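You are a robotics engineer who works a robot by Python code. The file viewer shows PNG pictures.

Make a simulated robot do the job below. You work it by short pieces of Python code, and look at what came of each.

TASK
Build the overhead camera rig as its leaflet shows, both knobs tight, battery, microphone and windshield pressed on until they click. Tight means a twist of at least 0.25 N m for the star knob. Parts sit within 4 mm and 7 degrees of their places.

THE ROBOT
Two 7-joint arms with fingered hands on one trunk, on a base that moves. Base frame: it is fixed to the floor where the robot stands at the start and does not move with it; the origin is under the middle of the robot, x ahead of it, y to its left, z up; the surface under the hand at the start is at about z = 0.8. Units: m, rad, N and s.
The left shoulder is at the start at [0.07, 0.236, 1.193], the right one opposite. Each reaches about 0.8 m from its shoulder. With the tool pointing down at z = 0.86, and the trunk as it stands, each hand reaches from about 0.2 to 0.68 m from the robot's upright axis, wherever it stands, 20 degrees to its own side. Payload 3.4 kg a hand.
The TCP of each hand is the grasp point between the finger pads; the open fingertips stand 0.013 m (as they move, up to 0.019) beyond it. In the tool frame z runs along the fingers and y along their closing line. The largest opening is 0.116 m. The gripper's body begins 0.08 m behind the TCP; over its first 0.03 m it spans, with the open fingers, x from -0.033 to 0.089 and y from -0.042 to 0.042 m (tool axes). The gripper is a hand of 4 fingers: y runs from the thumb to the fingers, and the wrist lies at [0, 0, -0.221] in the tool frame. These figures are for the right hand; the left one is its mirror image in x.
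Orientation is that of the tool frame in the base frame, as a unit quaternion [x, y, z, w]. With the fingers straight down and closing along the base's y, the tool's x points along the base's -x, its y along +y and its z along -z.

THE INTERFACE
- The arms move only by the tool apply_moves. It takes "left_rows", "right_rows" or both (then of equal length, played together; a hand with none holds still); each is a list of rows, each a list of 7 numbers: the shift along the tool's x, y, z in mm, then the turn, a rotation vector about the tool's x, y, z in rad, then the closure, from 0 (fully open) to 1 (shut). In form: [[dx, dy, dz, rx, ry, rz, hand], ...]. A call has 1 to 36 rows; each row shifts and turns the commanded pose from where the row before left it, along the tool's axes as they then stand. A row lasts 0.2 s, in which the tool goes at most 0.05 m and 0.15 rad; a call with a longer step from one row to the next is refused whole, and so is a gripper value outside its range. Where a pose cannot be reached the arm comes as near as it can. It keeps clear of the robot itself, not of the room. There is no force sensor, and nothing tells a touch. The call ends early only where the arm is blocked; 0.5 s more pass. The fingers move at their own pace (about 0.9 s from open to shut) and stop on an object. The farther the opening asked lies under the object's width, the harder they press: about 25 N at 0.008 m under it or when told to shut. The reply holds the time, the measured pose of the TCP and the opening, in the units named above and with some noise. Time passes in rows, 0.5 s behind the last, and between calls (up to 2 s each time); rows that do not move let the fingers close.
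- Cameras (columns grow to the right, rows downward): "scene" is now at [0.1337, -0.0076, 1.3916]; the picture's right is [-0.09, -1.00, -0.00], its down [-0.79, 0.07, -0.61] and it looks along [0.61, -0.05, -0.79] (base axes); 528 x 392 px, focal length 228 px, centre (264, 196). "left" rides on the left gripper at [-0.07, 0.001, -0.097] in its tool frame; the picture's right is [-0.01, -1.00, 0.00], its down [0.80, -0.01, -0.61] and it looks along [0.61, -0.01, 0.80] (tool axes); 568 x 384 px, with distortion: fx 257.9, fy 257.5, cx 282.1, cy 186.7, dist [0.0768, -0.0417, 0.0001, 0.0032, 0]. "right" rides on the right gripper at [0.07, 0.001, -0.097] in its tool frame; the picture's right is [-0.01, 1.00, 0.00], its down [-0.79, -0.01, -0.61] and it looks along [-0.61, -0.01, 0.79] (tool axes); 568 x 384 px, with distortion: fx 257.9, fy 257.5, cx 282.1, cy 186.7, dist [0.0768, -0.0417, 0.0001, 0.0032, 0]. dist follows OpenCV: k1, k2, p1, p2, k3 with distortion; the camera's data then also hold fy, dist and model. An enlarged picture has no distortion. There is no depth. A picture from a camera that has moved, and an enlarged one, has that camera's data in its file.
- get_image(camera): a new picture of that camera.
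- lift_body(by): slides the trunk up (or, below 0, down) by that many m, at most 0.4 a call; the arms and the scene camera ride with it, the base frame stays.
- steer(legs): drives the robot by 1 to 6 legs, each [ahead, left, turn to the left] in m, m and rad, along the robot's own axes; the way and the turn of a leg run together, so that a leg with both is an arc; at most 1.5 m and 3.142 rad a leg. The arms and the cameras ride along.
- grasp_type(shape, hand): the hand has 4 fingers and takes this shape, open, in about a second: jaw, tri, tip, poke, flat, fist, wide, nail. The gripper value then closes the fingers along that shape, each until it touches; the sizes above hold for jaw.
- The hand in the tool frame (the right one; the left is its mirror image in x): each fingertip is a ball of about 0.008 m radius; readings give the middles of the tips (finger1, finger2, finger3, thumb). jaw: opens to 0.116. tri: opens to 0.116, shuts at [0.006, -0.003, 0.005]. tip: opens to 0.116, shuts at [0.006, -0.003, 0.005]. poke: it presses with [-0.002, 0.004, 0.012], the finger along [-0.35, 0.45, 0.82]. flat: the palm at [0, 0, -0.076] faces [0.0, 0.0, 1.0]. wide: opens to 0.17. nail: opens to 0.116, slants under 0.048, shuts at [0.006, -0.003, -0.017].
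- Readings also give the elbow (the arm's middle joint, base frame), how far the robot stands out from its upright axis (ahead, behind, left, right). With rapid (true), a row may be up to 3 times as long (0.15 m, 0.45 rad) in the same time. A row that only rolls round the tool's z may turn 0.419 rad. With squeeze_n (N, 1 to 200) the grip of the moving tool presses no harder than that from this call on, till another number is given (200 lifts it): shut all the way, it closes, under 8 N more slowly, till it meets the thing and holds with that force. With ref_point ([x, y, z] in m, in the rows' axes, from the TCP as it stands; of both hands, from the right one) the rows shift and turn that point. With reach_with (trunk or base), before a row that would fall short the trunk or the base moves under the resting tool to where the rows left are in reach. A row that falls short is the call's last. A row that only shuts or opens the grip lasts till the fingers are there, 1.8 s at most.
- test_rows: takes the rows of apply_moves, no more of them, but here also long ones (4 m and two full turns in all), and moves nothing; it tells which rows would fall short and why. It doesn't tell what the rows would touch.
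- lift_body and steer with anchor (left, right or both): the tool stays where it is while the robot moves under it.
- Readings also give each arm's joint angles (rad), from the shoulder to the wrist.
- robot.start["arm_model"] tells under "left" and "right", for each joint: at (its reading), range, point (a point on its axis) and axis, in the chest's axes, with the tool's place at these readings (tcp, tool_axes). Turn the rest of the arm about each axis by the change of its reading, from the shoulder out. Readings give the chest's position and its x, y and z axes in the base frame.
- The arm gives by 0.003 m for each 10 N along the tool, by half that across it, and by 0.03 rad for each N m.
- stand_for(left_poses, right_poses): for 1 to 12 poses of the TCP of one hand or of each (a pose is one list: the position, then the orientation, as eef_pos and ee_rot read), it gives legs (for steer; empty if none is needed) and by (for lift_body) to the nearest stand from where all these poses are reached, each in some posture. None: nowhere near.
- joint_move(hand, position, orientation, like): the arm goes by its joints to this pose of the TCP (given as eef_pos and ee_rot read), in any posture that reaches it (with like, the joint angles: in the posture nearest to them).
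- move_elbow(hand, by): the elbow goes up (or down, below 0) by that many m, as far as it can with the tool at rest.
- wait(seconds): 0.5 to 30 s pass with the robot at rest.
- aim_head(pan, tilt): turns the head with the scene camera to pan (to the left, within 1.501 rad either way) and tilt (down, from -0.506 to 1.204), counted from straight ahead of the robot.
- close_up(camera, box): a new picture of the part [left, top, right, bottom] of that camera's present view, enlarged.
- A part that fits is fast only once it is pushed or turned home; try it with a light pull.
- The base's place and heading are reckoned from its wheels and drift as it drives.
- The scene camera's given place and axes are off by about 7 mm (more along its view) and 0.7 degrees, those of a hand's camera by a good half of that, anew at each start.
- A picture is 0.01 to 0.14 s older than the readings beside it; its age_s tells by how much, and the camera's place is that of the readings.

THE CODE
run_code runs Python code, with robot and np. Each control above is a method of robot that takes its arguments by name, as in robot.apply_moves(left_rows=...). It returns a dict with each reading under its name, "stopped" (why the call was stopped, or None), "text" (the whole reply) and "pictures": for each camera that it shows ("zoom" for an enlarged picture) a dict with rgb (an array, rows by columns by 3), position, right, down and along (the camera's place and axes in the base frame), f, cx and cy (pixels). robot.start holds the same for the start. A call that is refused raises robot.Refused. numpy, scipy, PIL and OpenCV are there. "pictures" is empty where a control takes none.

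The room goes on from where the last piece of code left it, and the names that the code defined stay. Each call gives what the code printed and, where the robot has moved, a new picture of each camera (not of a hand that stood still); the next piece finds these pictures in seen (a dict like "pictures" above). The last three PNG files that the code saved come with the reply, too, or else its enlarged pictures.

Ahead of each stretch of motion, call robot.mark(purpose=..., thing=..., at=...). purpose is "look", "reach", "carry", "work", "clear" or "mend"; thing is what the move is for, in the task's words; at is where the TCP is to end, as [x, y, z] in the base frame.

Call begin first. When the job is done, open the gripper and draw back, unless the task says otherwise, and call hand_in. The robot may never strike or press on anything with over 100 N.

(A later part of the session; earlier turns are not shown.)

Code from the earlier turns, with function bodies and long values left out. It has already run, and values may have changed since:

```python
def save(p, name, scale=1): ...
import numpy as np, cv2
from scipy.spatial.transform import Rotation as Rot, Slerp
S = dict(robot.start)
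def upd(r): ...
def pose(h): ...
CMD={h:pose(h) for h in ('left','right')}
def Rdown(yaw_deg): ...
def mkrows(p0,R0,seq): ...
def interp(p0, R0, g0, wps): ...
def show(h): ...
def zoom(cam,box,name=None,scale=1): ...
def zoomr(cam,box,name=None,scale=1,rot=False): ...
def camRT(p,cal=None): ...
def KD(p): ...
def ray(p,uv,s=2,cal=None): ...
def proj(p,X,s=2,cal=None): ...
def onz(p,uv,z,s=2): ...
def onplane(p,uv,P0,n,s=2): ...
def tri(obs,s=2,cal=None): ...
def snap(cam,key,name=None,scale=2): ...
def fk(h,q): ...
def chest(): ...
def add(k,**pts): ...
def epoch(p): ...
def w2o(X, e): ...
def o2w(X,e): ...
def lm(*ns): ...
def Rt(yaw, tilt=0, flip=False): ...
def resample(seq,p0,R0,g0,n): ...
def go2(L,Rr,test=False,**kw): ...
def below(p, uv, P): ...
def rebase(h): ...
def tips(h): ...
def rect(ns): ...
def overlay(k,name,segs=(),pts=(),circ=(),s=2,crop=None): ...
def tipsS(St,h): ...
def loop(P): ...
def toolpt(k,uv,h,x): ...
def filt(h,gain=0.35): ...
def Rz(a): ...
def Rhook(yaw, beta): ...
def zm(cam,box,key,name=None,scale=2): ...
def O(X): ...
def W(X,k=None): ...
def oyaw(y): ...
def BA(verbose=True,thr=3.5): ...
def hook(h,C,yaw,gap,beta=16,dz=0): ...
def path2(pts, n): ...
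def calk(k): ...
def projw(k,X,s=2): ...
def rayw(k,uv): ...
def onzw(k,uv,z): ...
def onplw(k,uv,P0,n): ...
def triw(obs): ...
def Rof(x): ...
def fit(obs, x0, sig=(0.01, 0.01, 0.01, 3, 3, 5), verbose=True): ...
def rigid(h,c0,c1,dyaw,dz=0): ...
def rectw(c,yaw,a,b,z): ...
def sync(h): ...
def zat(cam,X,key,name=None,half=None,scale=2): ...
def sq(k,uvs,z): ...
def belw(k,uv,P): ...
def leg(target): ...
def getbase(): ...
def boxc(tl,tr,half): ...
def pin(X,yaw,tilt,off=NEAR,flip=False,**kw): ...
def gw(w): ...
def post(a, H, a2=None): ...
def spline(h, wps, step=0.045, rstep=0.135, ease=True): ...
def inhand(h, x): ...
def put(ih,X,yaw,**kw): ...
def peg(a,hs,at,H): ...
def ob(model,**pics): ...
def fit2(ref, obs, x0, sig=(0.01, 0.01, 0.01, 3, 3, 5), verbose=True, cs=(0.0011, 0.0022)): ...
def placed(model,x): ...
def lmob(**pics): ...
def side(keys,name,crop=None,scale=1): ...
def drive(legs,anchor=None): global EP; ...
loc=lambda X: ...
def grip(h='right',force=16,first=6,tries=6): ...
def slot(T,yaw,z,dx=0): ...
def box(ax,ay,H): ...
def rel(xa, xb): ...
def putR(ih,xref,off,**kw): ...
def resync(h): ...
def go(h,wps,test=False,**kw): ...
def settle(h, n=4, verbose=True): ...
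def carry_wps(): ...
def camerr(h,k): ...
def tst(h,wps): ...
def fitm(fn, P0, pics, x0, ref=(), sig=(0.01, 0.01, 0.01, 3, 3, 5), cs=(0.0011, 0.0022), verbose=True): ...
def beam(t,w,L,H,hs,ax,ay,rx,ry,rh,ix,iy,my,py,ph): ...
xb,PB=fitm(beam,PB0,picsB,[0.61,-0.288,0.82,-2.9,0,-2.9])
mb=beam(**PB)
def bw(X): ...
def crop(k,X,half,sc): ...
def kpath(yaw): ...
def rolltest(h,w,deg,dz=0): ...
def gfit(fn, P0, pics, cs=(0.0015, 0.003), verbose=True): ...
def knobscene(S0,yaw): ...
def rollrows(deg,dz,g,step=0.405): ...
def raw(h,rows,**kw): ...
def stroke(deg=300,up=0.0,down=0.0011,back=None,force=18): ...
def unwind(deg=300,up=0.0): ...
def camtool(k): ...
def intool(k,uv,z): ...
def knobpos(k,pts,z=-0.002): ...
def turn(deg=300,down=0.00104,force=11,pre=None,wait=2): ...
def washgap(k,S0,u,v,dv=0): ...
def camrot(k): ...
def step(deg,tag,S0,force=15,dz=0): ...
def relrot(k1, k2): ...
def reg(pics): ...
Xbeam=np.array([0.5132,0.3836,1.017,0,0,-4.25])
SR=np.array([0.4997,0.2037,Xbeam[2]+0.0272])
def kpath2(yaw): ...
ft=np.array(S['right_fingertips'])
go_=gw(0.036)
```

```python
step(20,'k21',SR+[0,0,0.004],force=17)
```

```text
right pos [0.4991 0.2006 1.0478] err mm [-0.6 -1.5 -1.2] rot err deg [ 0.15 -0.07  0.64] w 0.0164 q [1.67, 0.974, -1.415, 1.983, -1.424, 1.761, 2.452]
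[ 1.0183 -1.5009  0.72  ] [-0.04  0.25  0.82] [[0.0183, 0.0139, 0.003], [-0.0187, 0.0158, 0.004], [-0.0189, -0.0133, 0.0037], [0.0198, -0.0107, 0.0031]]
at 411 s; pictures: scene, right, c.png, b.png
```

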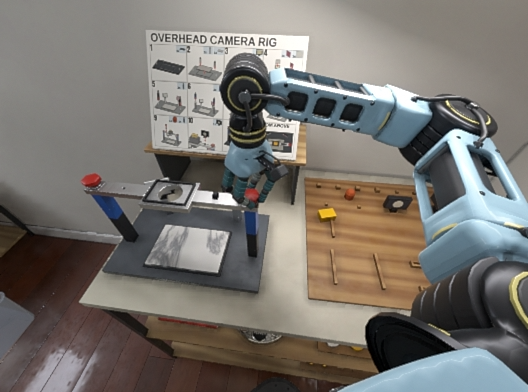

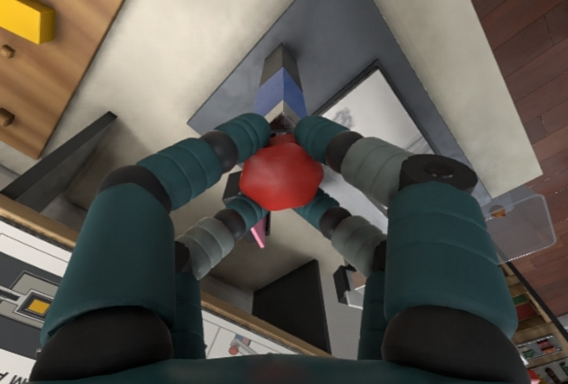

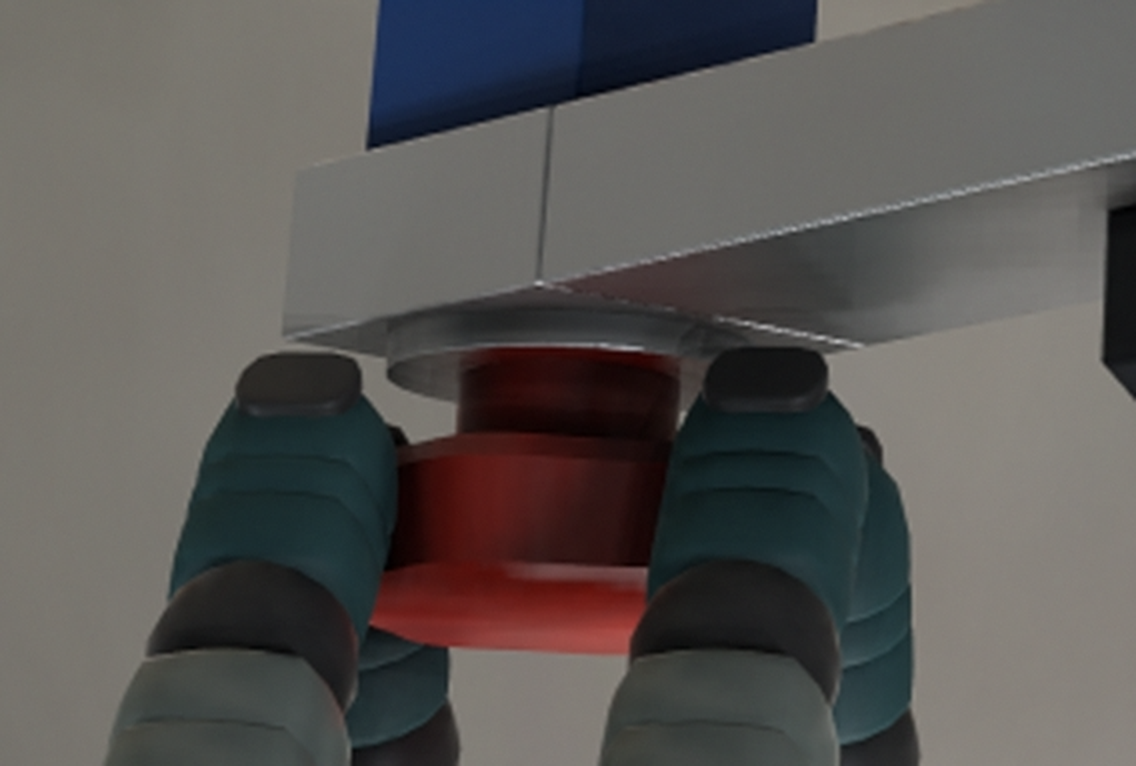

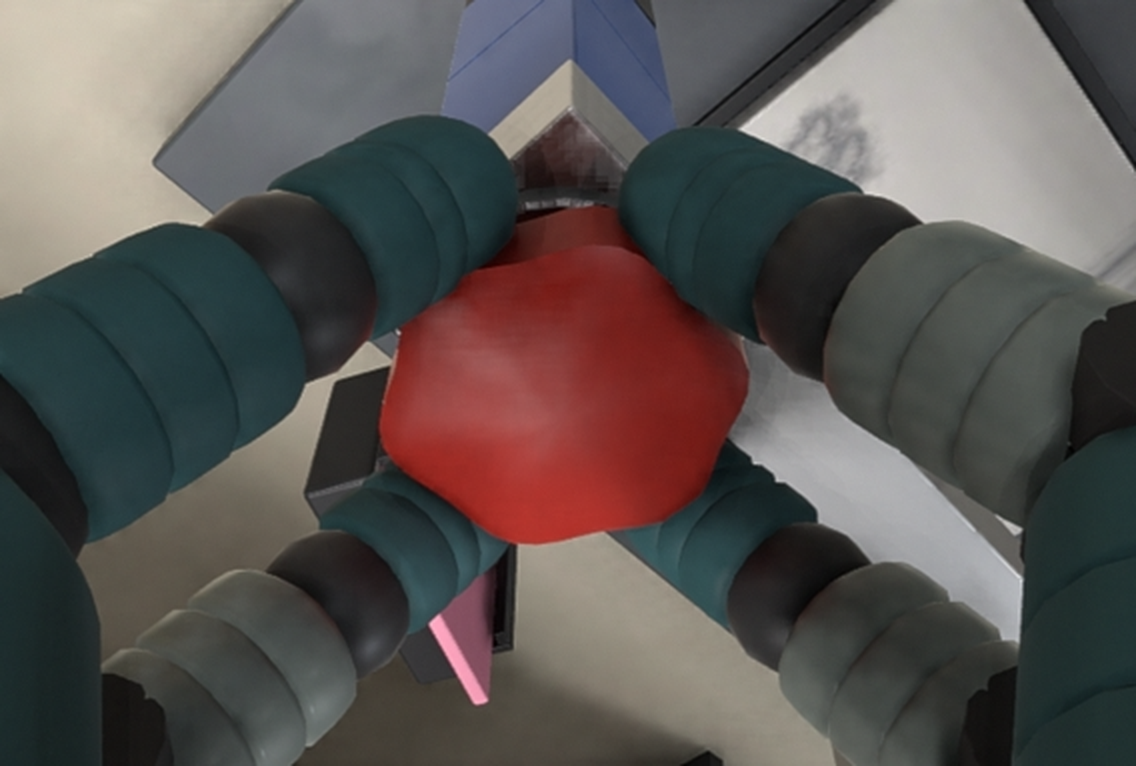

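```python
step(10,'k22',SR+[0,0,0.004],force=17)
zm('right',[0,0,568,384],'kt3',None)
zat('scene',[0.72,-0.40,0.87],'cam_s','a.png',half=44)
```

```text
right pos [0.4998 0.2029 1.0488] err mm [ 0.1  0.8 -0.2] rot err deg [ 0.14 -0.08  1.08] w 0.0164 q [1.693, 0.974, -1.445, 1.983, -1.417, 1.747, 2.618]
[ 0.2319 -1.4695 -0.58  ] [0.01 0.29 1.23] [[0.0183, 0.0139, 0.003], [-0.0187, 0.0158, 0.004], [-0.0183, -0.0119, 0.0027], [0.0198, -0.0107, 0.0031]]
at 412 s; pictures: scene, right, c.png, b.png, a.png
```

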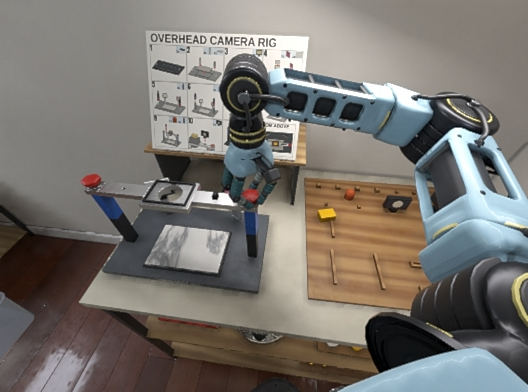

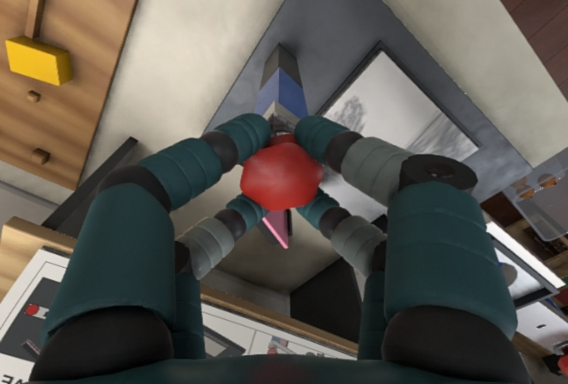

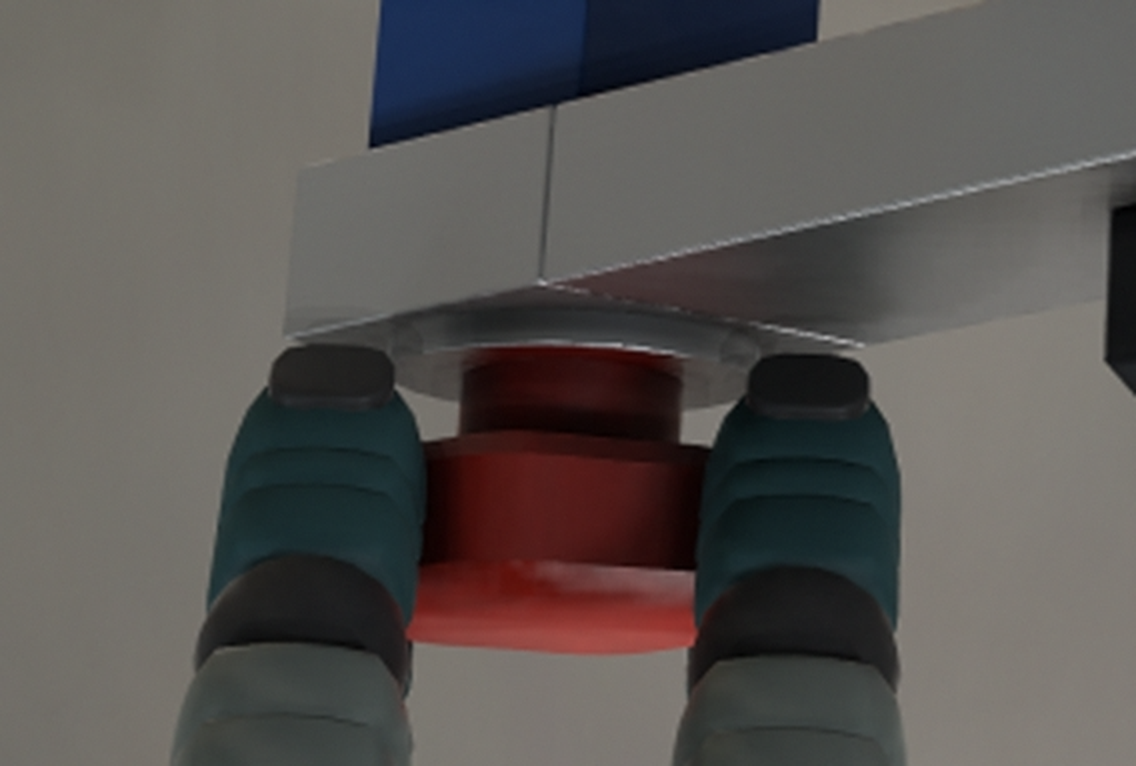

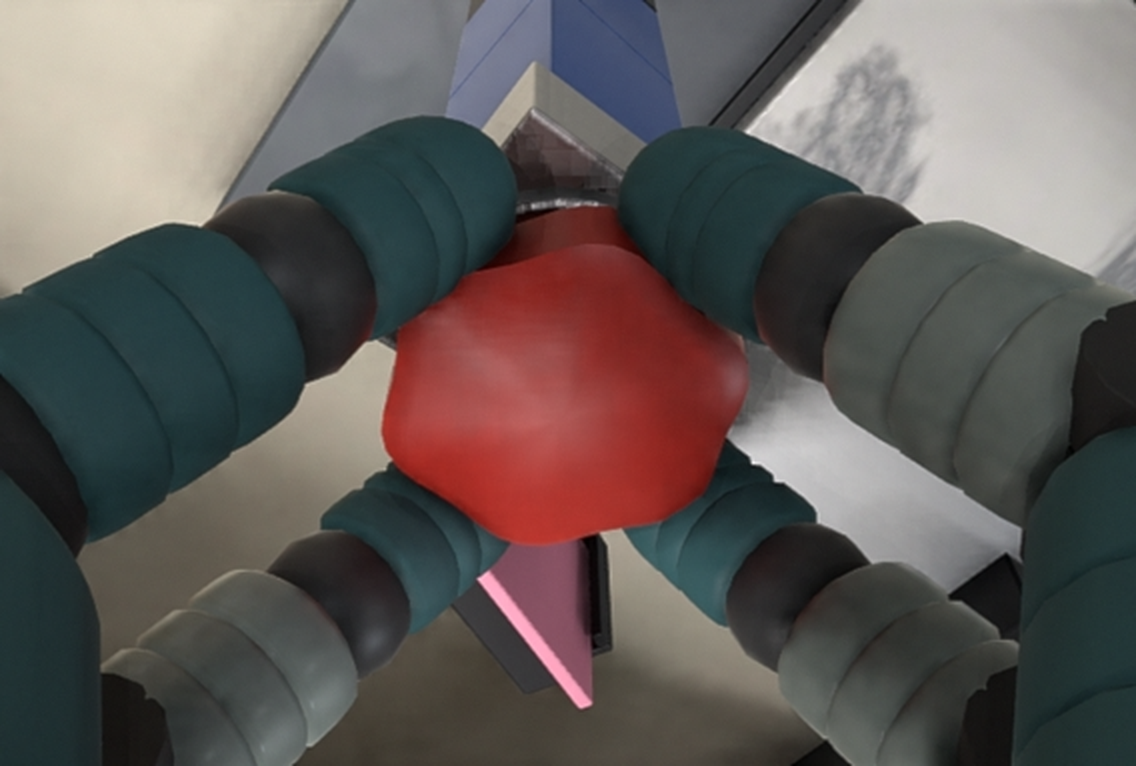

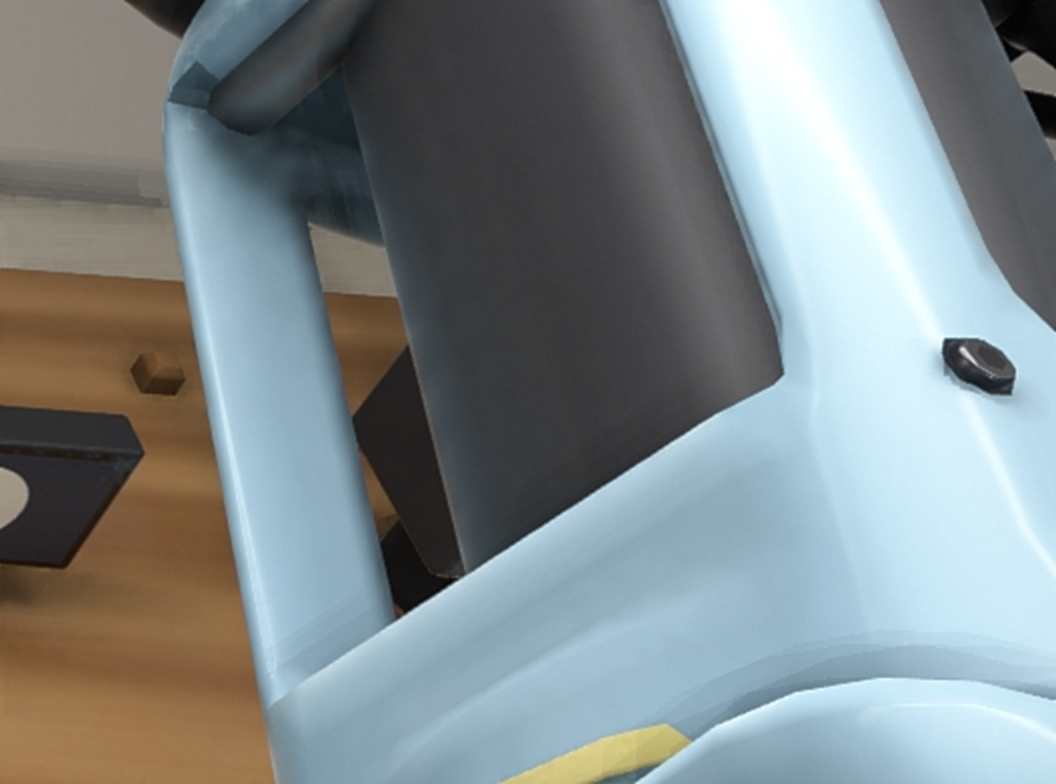

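```python
robot.mark(purpose='clear',thing='second knob',at=list(map(float,CMD['right'][0]+[0,-0.012,0.045])))
raw('right',[[0,0,0,0,0,0,gw(0.042)]])
zm('right',[0,0,568,384],'kt4',None); print(camrot('kt3'),camrot('kt4'),relrot('kt3','kt4'))
CMD['right']=(CMD['right'][0]+sync('right'),CMD['right'][1])
Cc=np.array([0.6886,-0.397,0.884]); Rc=Rt(oyaw(-2.9),18,flip=True); p0,R0=CMD['right']
def mixR(Ra,Rb,t): return Ra@Rot.from_rotvec(Rot.from_matrix(Ra.T@Rb).as_rotvec()*t).as_matrix()
pre=O(Cc)-Rc[:,2]*0.062
wps=spline('right',[dict(p=p0+[0,-0.006,0.04],R=R0),dict(p=O([0.545,0.06,1.09]),R=mixR(R0,Rc,0.25),g=gw(0.06)),dict(p=O([0.61,-0.22,1.03]),R=mixR(R0,Rc,0.72),g=gw(0.102)),dict(p=pre,R=Rc)],rstep=0.14)
robot.mark(purpose='reach',thing='camera',at=list(map(float,O(Cc))))
go('right',wps)
zat('right',Cc+[0,0,0.01],'cm_r','b.png',half=130); zat('scene',Cc,'cm_s','a.png',half=44); zat('left',Cc+[0.03,0,-0.02],'cm_l','c.png',half=30)
```

```text
right pos [0.4997 0.202  1.0495] err mm [ 0.  -0.1  0.5] rot err deg [ 0.08  0.14 -0.01] w 0.0432 q [1.695, 0.974, -1.443, 1.981, -1.414, 1.751, 2.635]
[0.01 0.29 1.23] [-0.18  0.3   0.19] (array([-0.04,  0.06,  0.99]), 118)
right pos [ 0.6657 -0.3996  0.941 ] err mm [ 0.9 -1.6 -2. ] rot err deg [0.16 0.03 0.04] w 0.1021 q [1.758, 1.965, -1.773, 1.079, -1.548, 1.204, -1.798]
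at 418 s; pictures: scene, right, b.png, a.png, c.png
```

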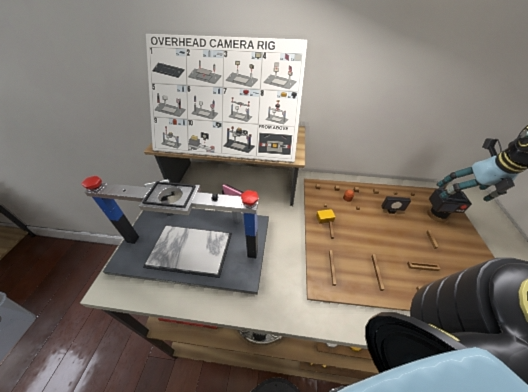

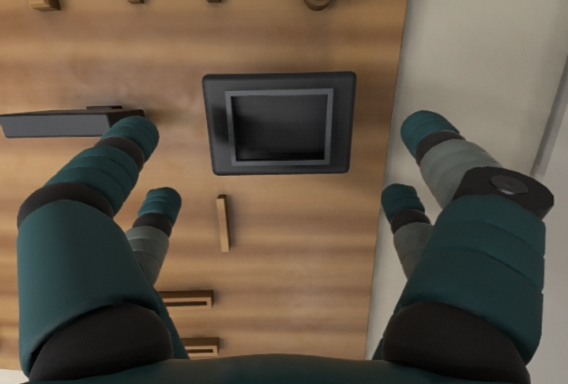

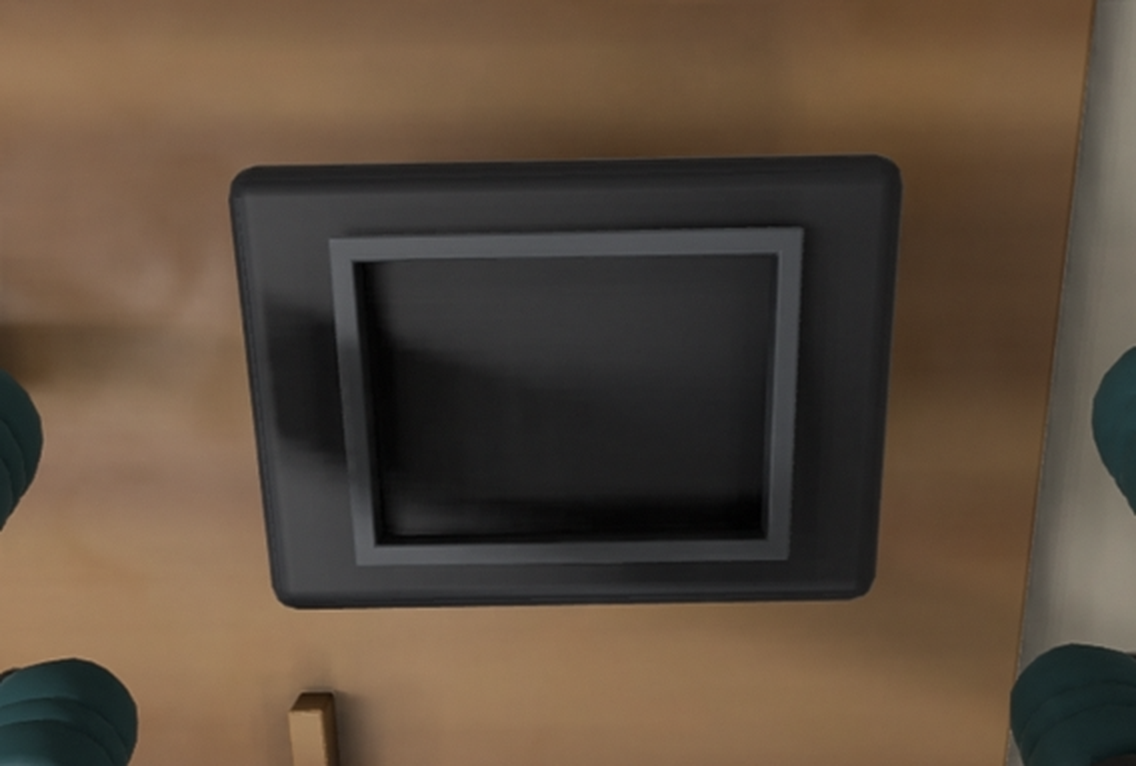

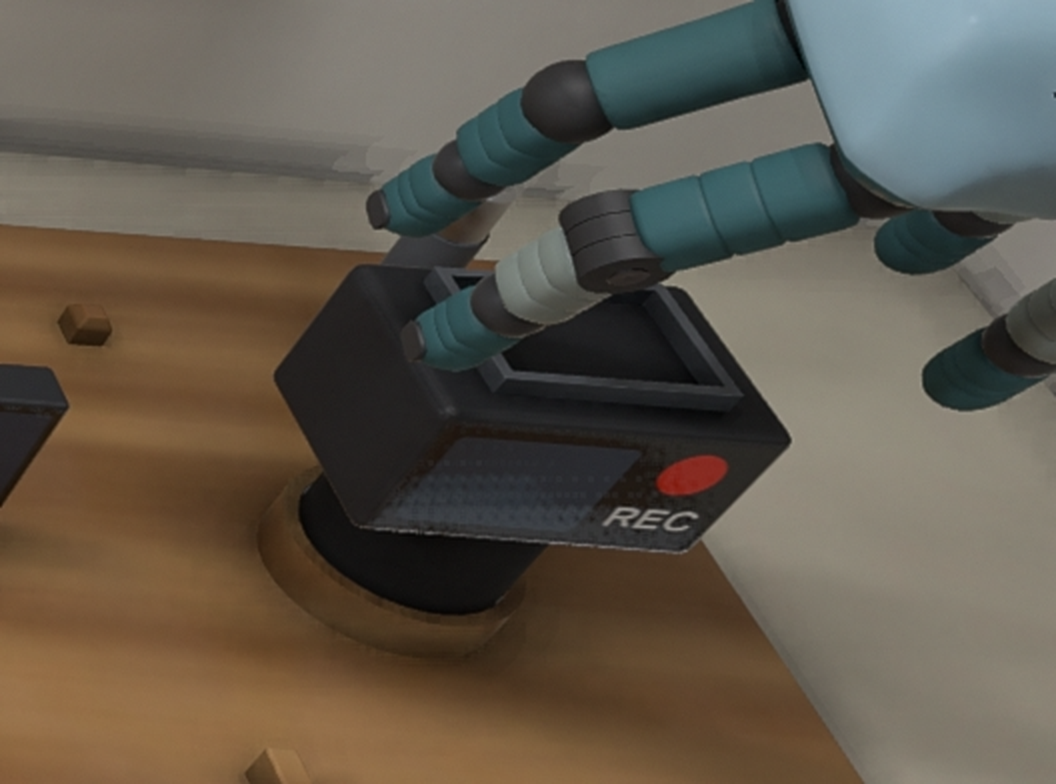

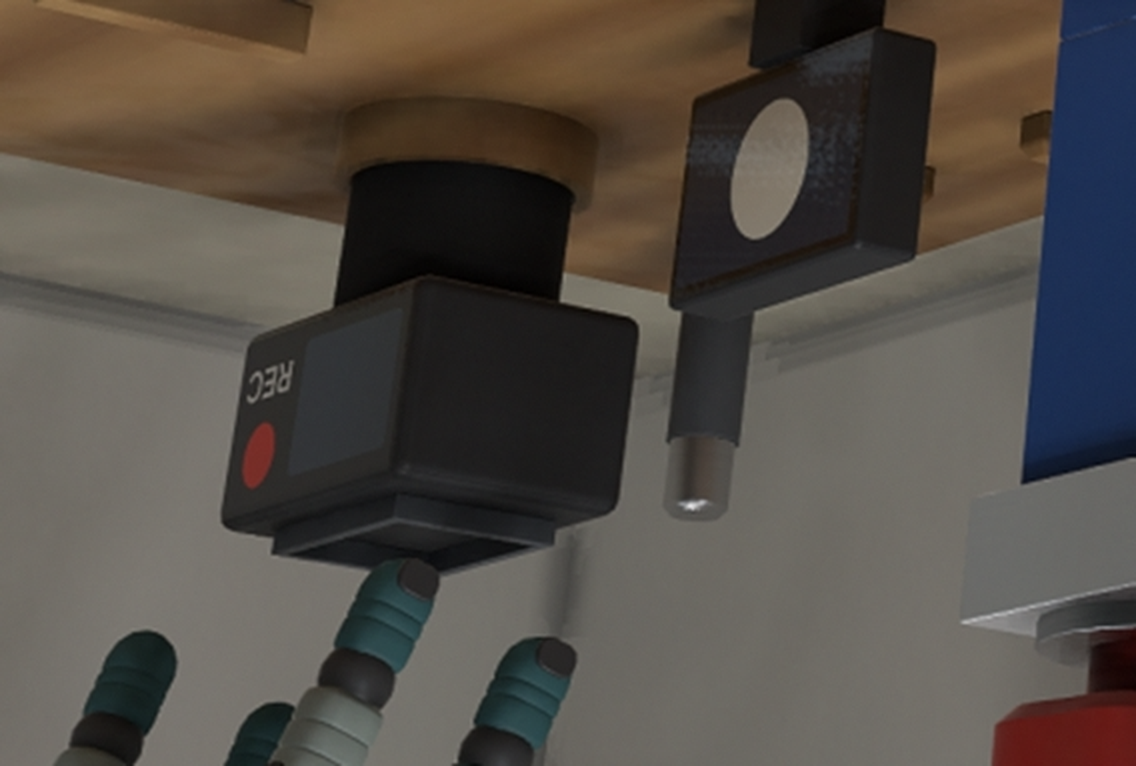

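```python
def rbox(d,pre,c,R,ax,ay,z0,z1,r):
    # silhouette edges of a rounded box; F=-x, B=+x, L=+y, R=-y, t/b = top/bottom, v = upright
    Wp=lambda *v: c+R@np.array(v); X={'F':-(ax-r),'B':ax-r}; Y={'L':ay-r,'R':-(ay-r)}; Z={'t':z1-r,'b':z0+r}
    for f in X:
        for s in Y: d[pre+'v'+f+s]=('cyl',Wp(X[f],Y[s],Z['b']),Wp(X[f],Y[s],Z['t']),r)
        for z in Z: d[pre+z+f]=('cyl',Wp(X[f],Y['R'],Z[z]),Wp(X[f],Y['L'],Z[z]),r)
    for s in Y:
        for z in Z: d[pre+z+s]=('cyl',Wp(X['F'],Y[s],Z[z]),Wp(X['B'],Y[s],Z[z]),r)
def camdict(c,R,ax,ay,H,bx,by,jx,jy,bh,Rl,r=0.003,Ll=0.045):
    d={}; rbox(d,'C',c,R,ax,ay,0,H,r)
    for f,sf in (('F',-1),('B',1)):
        for s,ss in (('L',1),('R',-1)):
            d['o'+f+s]=c+R@[sf*bx,ss*by,H+bh]; d['o'+f+s+'0']=c+R@[sf*bx,ss*by,H]; d['j'+f+s]=c+R@[sf*jx,ss*jy,H+bh]
    d['lens']=('cyl',c-R[:,2]*0.04,c,Rl); d['lensend']=('circ',c-R[:,2]*Ll,R,Rl); return d
def camfn(x,y,z,ta,tb,yaw,**kw): return camdict(np.array([x,y,z]),Rof(np.array([0,0,0,ta,tb,yaw])),**kw)
PC0=dict(x=(0.6886,.005),y=(-0.397,.005),z=(0.856,.01),ta=(0,.3),tb=(0,.3),yaw=(-2.9,2),ax=(.029,.003),ay=(.0425,.003),H=(.045,.01),bx=(.0215,.003),by=(.029,.003),jx=(.019,.003),jy=(.026,.003),bh=(.006,.002),Rl=(.023,.003),r=(.003,.001))
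PC=gfit(camfn,PC0,dict(
 cm_r=dict(oBL=(330,240),oBR=(803,228),oFR=(789,558),oFL=(357,565),jBL=(353,262),jBR=(778,252),jFR=(767,540),jFL=(376,545),CtL=[(232,230),(270,570)],CtR=[(900,200),(878,560)],CtF=[(400,607),(800,600)],CtB=[(300,165),(830,156)]),
 cm_l=dict(oFR=(272,554),oFL=(396,517),oBL=(554,544),oFL0=(398,493),CbL=[(500,291),(600,313)],CbF=[(300,322),(390,289)],CvFR=[(233,440)],CvBL=[(629,410)],lens=[(343,240),(566,250)]),
 cm_s=dict(oFL=(503,373),oFR=(742,393),oBL=(433,268),CbF=[(450,535),(620,548)],CbL=[(300,425),(340,495)],CvBL=[(315,318)],CvFR=[(745,492)],CtR=[(770,408)],lens=[(530,567)]),
 r5=dict(oFR=(224,513),oFL=(372,510),oBL=(377,573),oBR=(245,576))))
print(camerr('right','cm_r')*1000)
zat('right',[0.776,-0.4315,0.84],'mic_r0','a.png',half=60)
```

```text
{'x': (686.7, 1.2), 'y': (-396.3, 1.1), 'z': (857.8, 1.3), 'ta': (-0.01, 0.18), 'tb': (0.3, 0.18), 'yaw': (-2.83, 0.16), 'ax': (28.7, 0.2), 'ay': (42.0, 0.3), 'H': (45.5, 0.4), 'bx': (20.0, 0.1), 'by': (28.3, 0.1), 'jx': (17.5, 0.1), 'jy': (25.4, 0.2), 'bh': (5.7, 0.3), 'Rl': (25.4, 0.2), 'r': (3.7, 0.7)}
  rms 1.0 big []
[ 1.6693 -0.7177 -0.9492]
at 418 s; pictures: a.png
```

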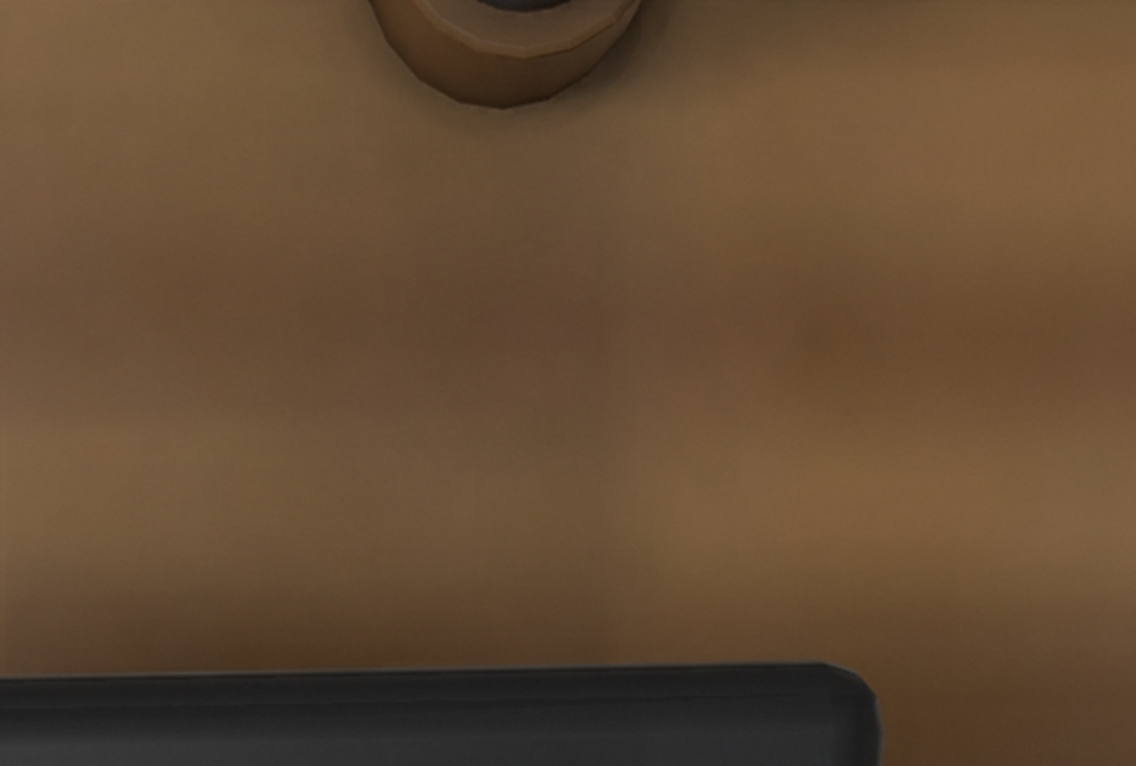

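```python
DC={k:PC[k] for k in ('ax','ay','H','bx','by','jx','jy','bh','Rl','r')}
def camfn2(x,y,z,ta,tb,yaw): return camfn(x,y,z,ta,tb,yaw,**DC)
P=gfit(camfn2,dict(x=(0.6886,.005),y=(-0.397,.005),z=(0.857,.002),ta=(0,.2),tb=(0,.2),yaw=(-2.9,2)),dict(cm_r=dict(oBL=(330,240),oBR=(803,228),oFR=(789,558),oFL=(357,565),jBL=(353,262),jBR=(778,252),jFR=(767,540),jFL=(376,545))),cs=(1e-5,1e-5))
e=camerr('right','cm_r')*0.7
G=pin([P['x'],P['y'],P['z']+0.0455-0.0165],-2.9,18,off=np.array([0,0,0.0045]),flip=True); G['p']=G['p']-e
robot.mark(purpose='reach',thing='camera',at=list(map(float,G['p'])))
go('right',[dict(p=G['p'],R=G['R'],v=0.02)])
grip(force=24,first=3)
zm('right',[120,40,448,262],'cm_r2','b.png'); zat('scene',Cc,'cm_s2','a.png',half=44)
```

```text
{'x': (686.7, 0.2), 'y': (-397.2, 0.2), 'z': (857.3, 0.4), 'ta': (-0.03, 0.2), 'tb': (0.02, 0.2), 'yaw': (-2.66, 0.14)}
  rms 0.9 big []
right pos [ 0.6802 -0.4008  0.8894] err mm [ 0.7 -2.1 -1.8] rot err deg [0.16 0.03 0.04] w 0.1021 q [1.801, 1.854, -2.037, 0.92, -1.377, 1.037, -1.871]
right pos [ 0.6802 -0.4005  0.8892] err mm [ 0.7 -1.8 -2. ] rot err deg [0.04 0.17 0.13] w 0.0779 q [1.798, 1.857, -2.03, 0.929, -1.382, 1.038, -1.866]
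grip after 1 [[0.0189, 0.0476, 0.0051], [-0.0189, 0.0477, 0.0046], [-0.0186, -0.0467, 0.005], [0.0196, -0.0459, 0.0045]]
at 423 s; pictures: scene, right, b.png, a.png
```

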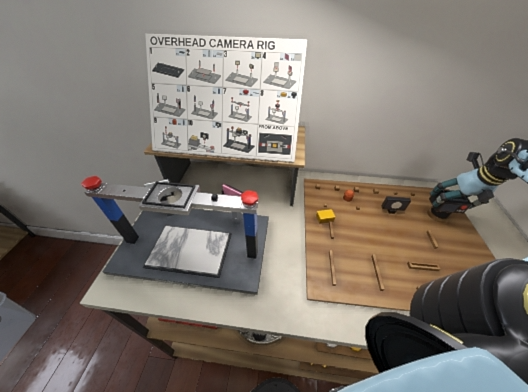

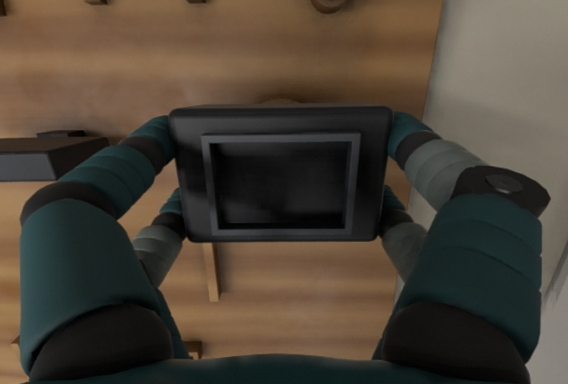

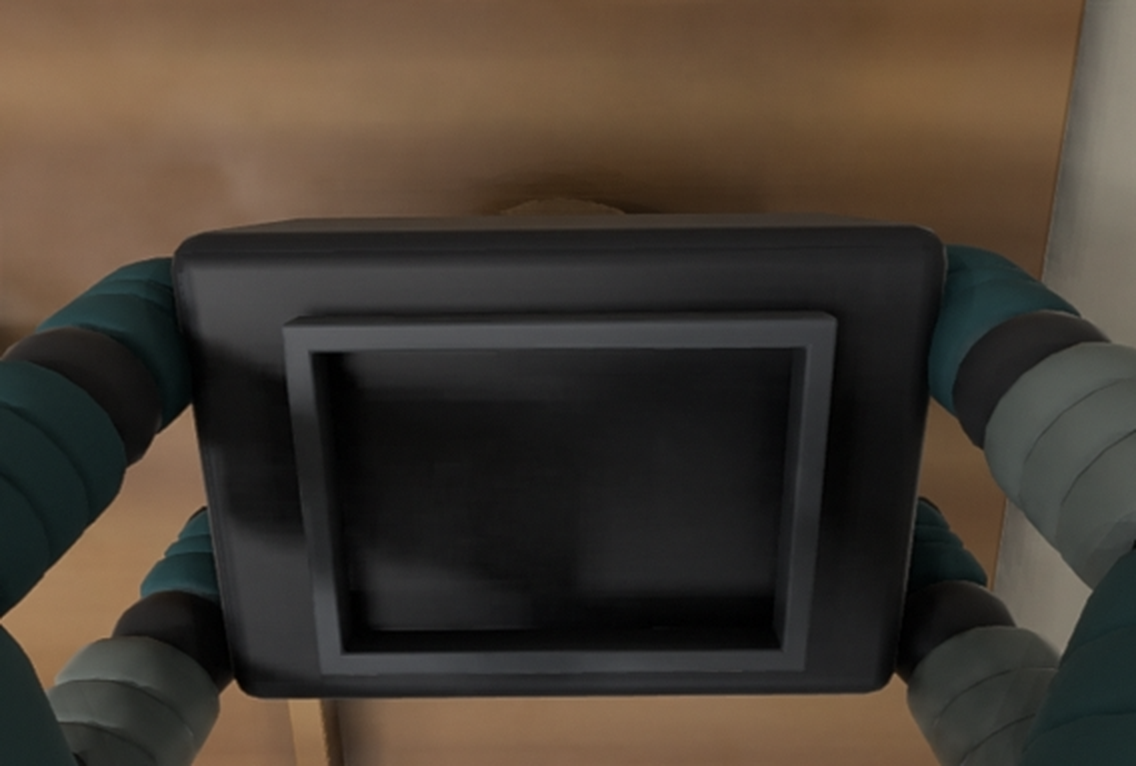

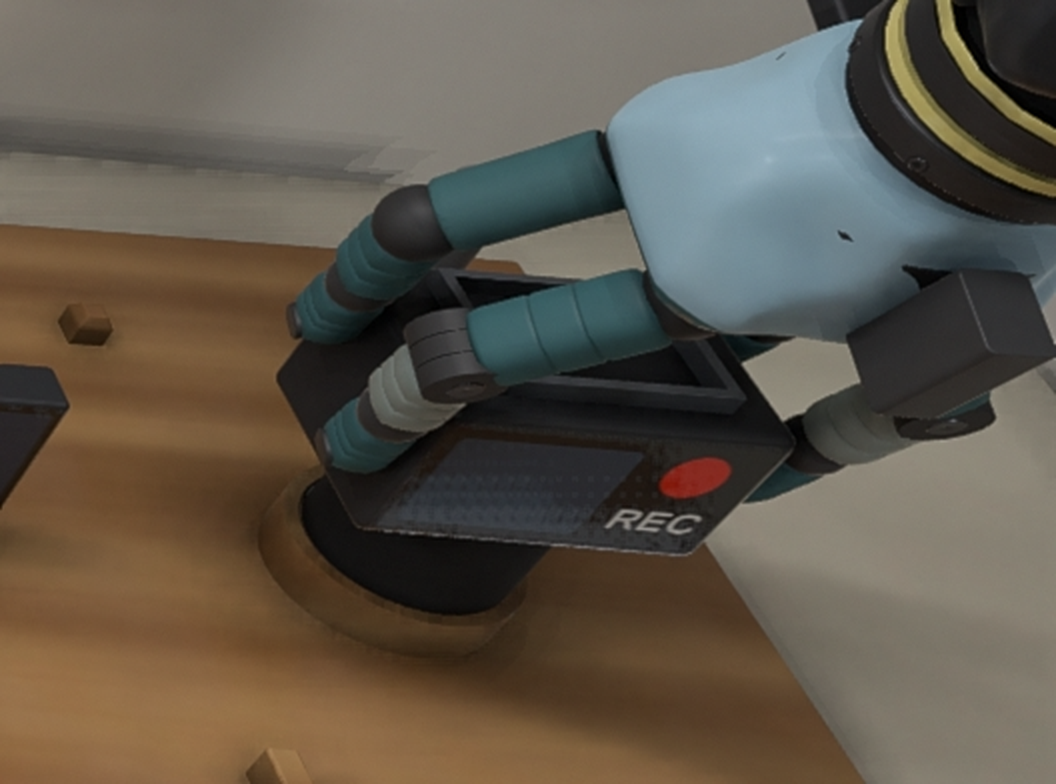

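```python
P=gfit(camfn2,dict(x=(0.6867,.003),y=(-0.397,.003),z=(0.857,.002),ta=(0,1),tb=(0,1),yaw=(-2.9,2)),dict(cm_r2=dict(oBL=(283,325),oBR=(837,319),oFR=(805,670),oFL=(320,673),jBL=(309,352),jBR=(807,347),jFR=(781,649),jFL=(342,654),CtL=[(176,300),(226,650)],CtR=[(943,300),(900,640)],CtF=[(400,698),(800,694)],CbB=[(400,218),(750,214)])),cs=(1e-5,1e-5))
xc=np.array([P[k] for k in ('x','y','z','ta','tb','yaw')]); ih=inhand('right',xc); ih=(ih[0]-CMD['right'][1].T@camerr('right','cm_r2'),ih[1]); print(ih)
Xcam=Xbeam+[0,0,PB['t'],0,0,0]
cw=lambda X: put(ih,X,Xbeam[5]); p0,R0=CMD['right']
w=spline('right',[dict(p=p0+[0,0,0.04],R=R0),cw([0.665,-0.30,0.98]),cw([0.62,-0.05,1.075]),cw([0.58,0.2,1.115]),cw([0.525,0.36,1.108]),putR(ih,Xcam,[0,0,0.058])],step=0.042)
assert go('right',w+[putR(ih,Xcam,[0,0,-0.002],n=5)],test=True)
robot.mark(purpose='carry',thing='camera',at=list(map(float,putR(ih,Xcam,[0,0,0])['p'])))
go('right',w)
zat('left',Xcam[:3]+[0,0,0.035],'cp_l','c.png',half=70); zat('scene',Xcam[:3]+[0,0,0.04],'cp_s','a.png',half=55); zm('right',[120,40,448,262],'cp_r','b.png')
```

```text
{'x': (687.2, 0.2), 'y': (-396.4, 0.2), 'z': (856.2, 0.2), 'ta': (0.15, 0.31), 'tb': (-0.14, 0.2), 'yaw': (-3.19, 0.13)}
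  rms 1.5 big [(('cm_r2', 'oBL'), [-4.0, 1.0])]
(array([-0.0098,  0.0005,  0.0307]), array([[ 0.9518,  0.0057,  0.3068],
       [ 0.0051, -1.    ,  0.0028],
       [ 0.3068, -0.0011, -0.9518]]))
29 every row is in reach
right pos [0.5126 0.3824 1.1216] err mm [-0.8 -0.8  0.7] rot err deg [0.09 0.12 0.36] w 0.0776 q [1.911, 0.262, -1.585, 1.346, -1.576, 1.772, 0.162]
at 429 s; pictures: scene, right, c.png, a.png, b.png
```

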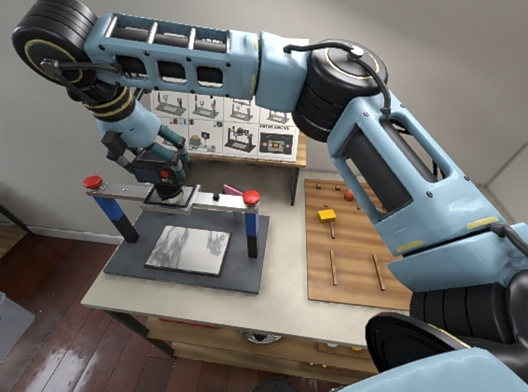

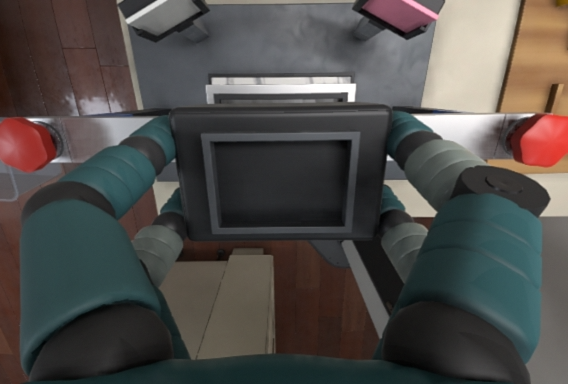

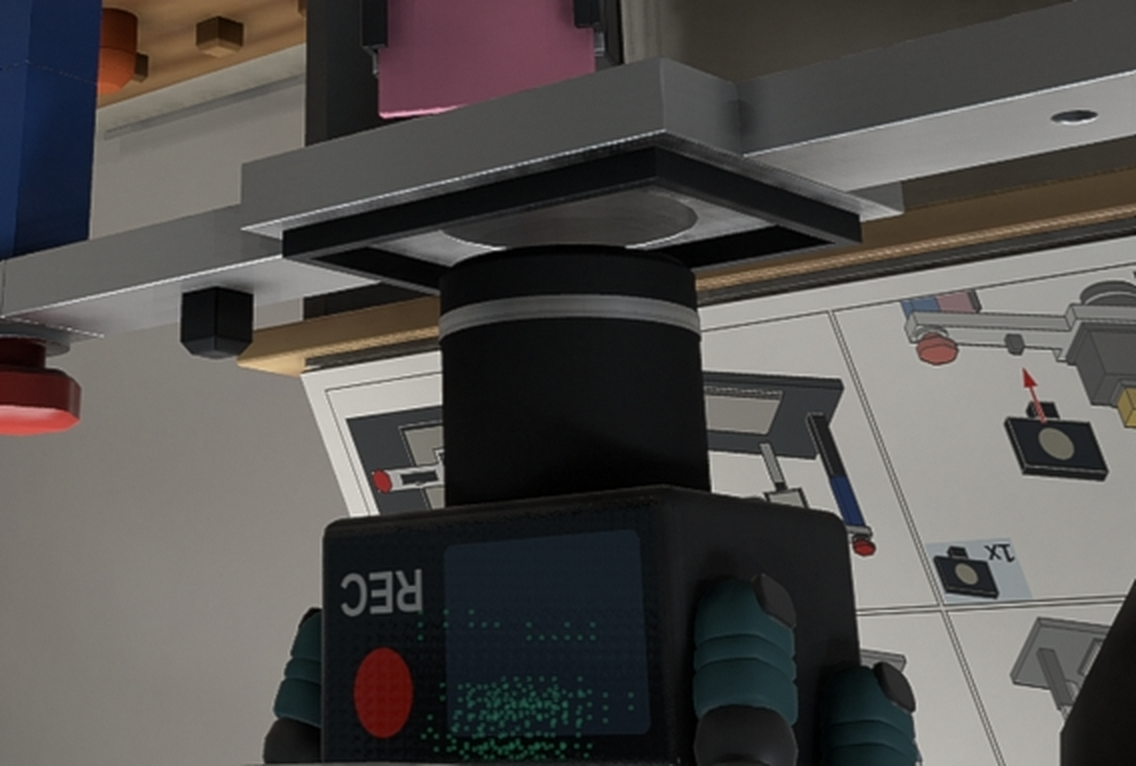

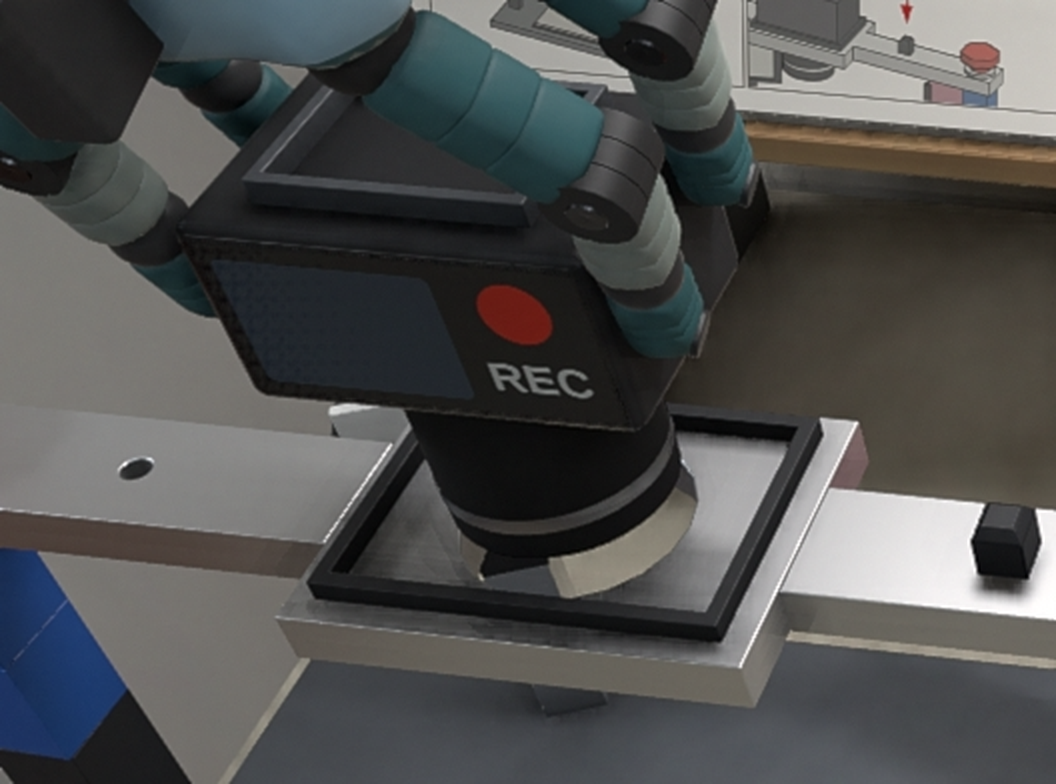

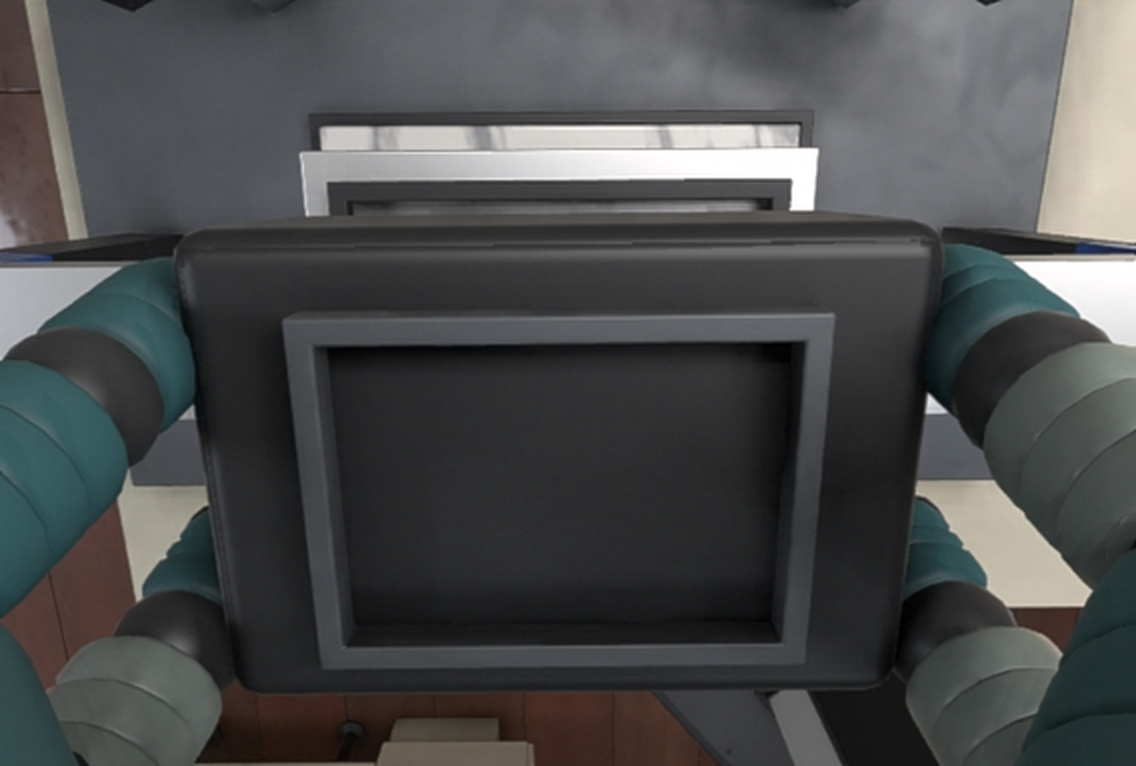

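```python
def camscene(x,y,z,ta,tb,yaw,Ll,Rl):
    d=dict(placed(mb,Xbeam)); D=dict(DC); D['Rl']=Rl
    d.update(camdict(Xcam[:3]+Rof(Xcam)@[x,y,z],Rof(np.array([0,0,0,ta,tb,Xbeam[5]+yaw])),Ll=Ll,**D)); return d
P=gfit(camscene,dict(x=(0,.004),y=(0,.004),z=(.058,.004),ta=(0,1),tb=(0,1),yaw=(0,2),Ll=(.046,.002),Rl=(.0252,.0005)),dict(
 cp_l=dict(cFLb=(660,58),cFL=(664,130),cFRb=(241,165),cFR=(242,229),cBLb=(902,182),cBL=(903,214),rFR=(282,257),rBL=(862,241),mic=(1074,117),lens=[(443,400),(706,420)],lensend=[(570,245),(480,255),(660,252)],CbF=[(380,516),(600,491)],CbL=[(750,497),(820,510)],CvFR=[(322,650)],CvBL=[(857,640)]),
 cp_s=dict(cFR=(741,668),cFRb=(754,707),cFL=(276,617),cBR=(858,422),rFR=(719,627),rBR=(820,419),rFL=(308,581),mic=(136,468),oFL=(244,179),oFR=(524,206),oBR=(606,85),oBL=(320,86),CbF=[(320,400),(580,425)],CvFL=[(215,322)],lens=[(425,455),(674,435)],lensend=[(540,558),(620,537),(480,546)]),
 cp_r=dict(cBL=(301,153),cBR=(818,148),rBL=(327,183),rBR=(792,179),oBL=(282,322),oBR=(835,316),oFR=(805,664),oFL=(322,669),jBL=(313,348),jBR=(806,342),jFR=(780,641),jFL=(344,646))))
```

```text
{'x': (0.3, 0.2), 'y': (0.3, 0.2), 'z': (55.9, 0.2), 'ta': (-0.68, 0.15), 'tb': (-0.01, 0.18), 'yaw': (0.94, 0.15), 'Ll': (45.3, 0.2), 'Rl': (25.1, 0.1)}
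  rms 4.9 big [(('cp_l', 'cBLb'), [-6.0, -30.0]), (('cp_l', 'cBL'), [1.0, 5.0]), (('cp_l', 'rFR'), [2.0, 4.0]), (('cp_l', 'rBL'), [-1.0, 11.0]), (('cp_l', 'mic'), [2.0, 5.0]), (('cp_s', 'rFR'), [-4.0, -3.0]), (('cp_s', 'oFL'), [-5.0, 8.0]), (('cp_s', 'oFR'), [-4.0, 0.0]), (('cp_s', 'oBR'), [-5.0, 2.0]), (('cp_s', 'oBL'), [16.0, -16.0]), (('cp_s', 'CbF'), [5.0]), (('cp_r', 'oFR'), [0.0, -4.0])]
at 429 s; pictures: none, as the robot has not moved
```

```python
P=gfit(camscene,dict(x=(0,.004),y=(0,.004),z=(.058,.004),ta=(0,1),tb=(0,1),yaw=(0,2),Ll=(.046,.002),Rl=(.0252,.0005)),dict(
 cp_l=dict(cFLb=(660,58),cFL=(664,130),cFRb=(241,165),cFR=(242,229),cBL=(903,214),rFR=(282,257),rBL=(862,241),mic=(1074,117),lens=[(443,400),(706,420)],lensend=[(570,245),(480,255),(660,252)],CbF=[(380,516),(600,491)],CbL=[(750,497),(820,510)],CvFR=[(322,650)],CvBL=[(857,640)]),
 cp_s=dict(cFR=(741,668),cFRb=(754,707),cFL=(276,617),cBR=(858,422),rFR=(719,627),rBR=(820,419),rFL=(308,581),mic=(136,468),oFL=(244,179),oFR=(524,206),oBR=(606,85),CbF=[(320,400),(580,425)],CvFL=[(215,322)],lens=[(425,455),(674,435)],lensend=[(540,558),(620,537),(480,546)]),
 cp_r=dict(cBL=(301,153),cBR=(818,148),rBL=(327,183),rBR=(792,179),oBL=(282,322),oBR=(835,316),oFR=(805,664),oFL=(322,669),jBL=(313,348),jBR=(806,342),jFR=(780,641),jFL=(344,646))))
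xc=np.r_[Xcam[:3]+Rof(Xcam)@[P['x'],P['y'],P['z']],P['ta'],P['tb'],Xbeam[5]+P['yaw']]
ih=inhand('right',xc)
go('right',[putR(ih,Xcam,[0,0,0.049],n=1),putR(ih,Xcam,[0,0,0.036],n=3),putR(ih,Xcam,[0,0,0.012],n=3)])
zat('left',Xcam[:3]+[0,0,0.02],'cp_l2','c.png',half=70); zat('scene',Xcam[:3]+[0,0,0.02],'cp_s2','a.png',half=55); zm('right',[120,40,448,262],'cp_r2','b.png')
```

```text
{'x': (0.2, 0.2), 'y': (-0.0, 0.2), 'z': (56.4, 0.2), 'ta': (-0.06, 0.15), 'tb': (0.01, 0.18), 'yaw': (0.24, 0.16), 'Ll': (45.3, 0.2), 'Rl': (25.1, 0.1)}
  rms 1.6 big [(('cp_l', 'cFLb'), [-1.0, -4.0]), (('cp_l', 'rBL'), [-2.0, 4.0]), (('cp_s', 'rFR'), [-4.0, -3.0]), (('cp_s', 'CvFL'), [-6.0])]
right pos [0.5135 0.3818 1.0778] err mm [ 0.3 -1.4  1.2] rot err deg [-0.11  0.13 -0.  ] w 0.0776 q [1.845, 0.281, -1.625, 1.408, -1.62, 1.709, 0.215]
at 431 s; pictures: scene, right, c.png, a.png, b.png
```

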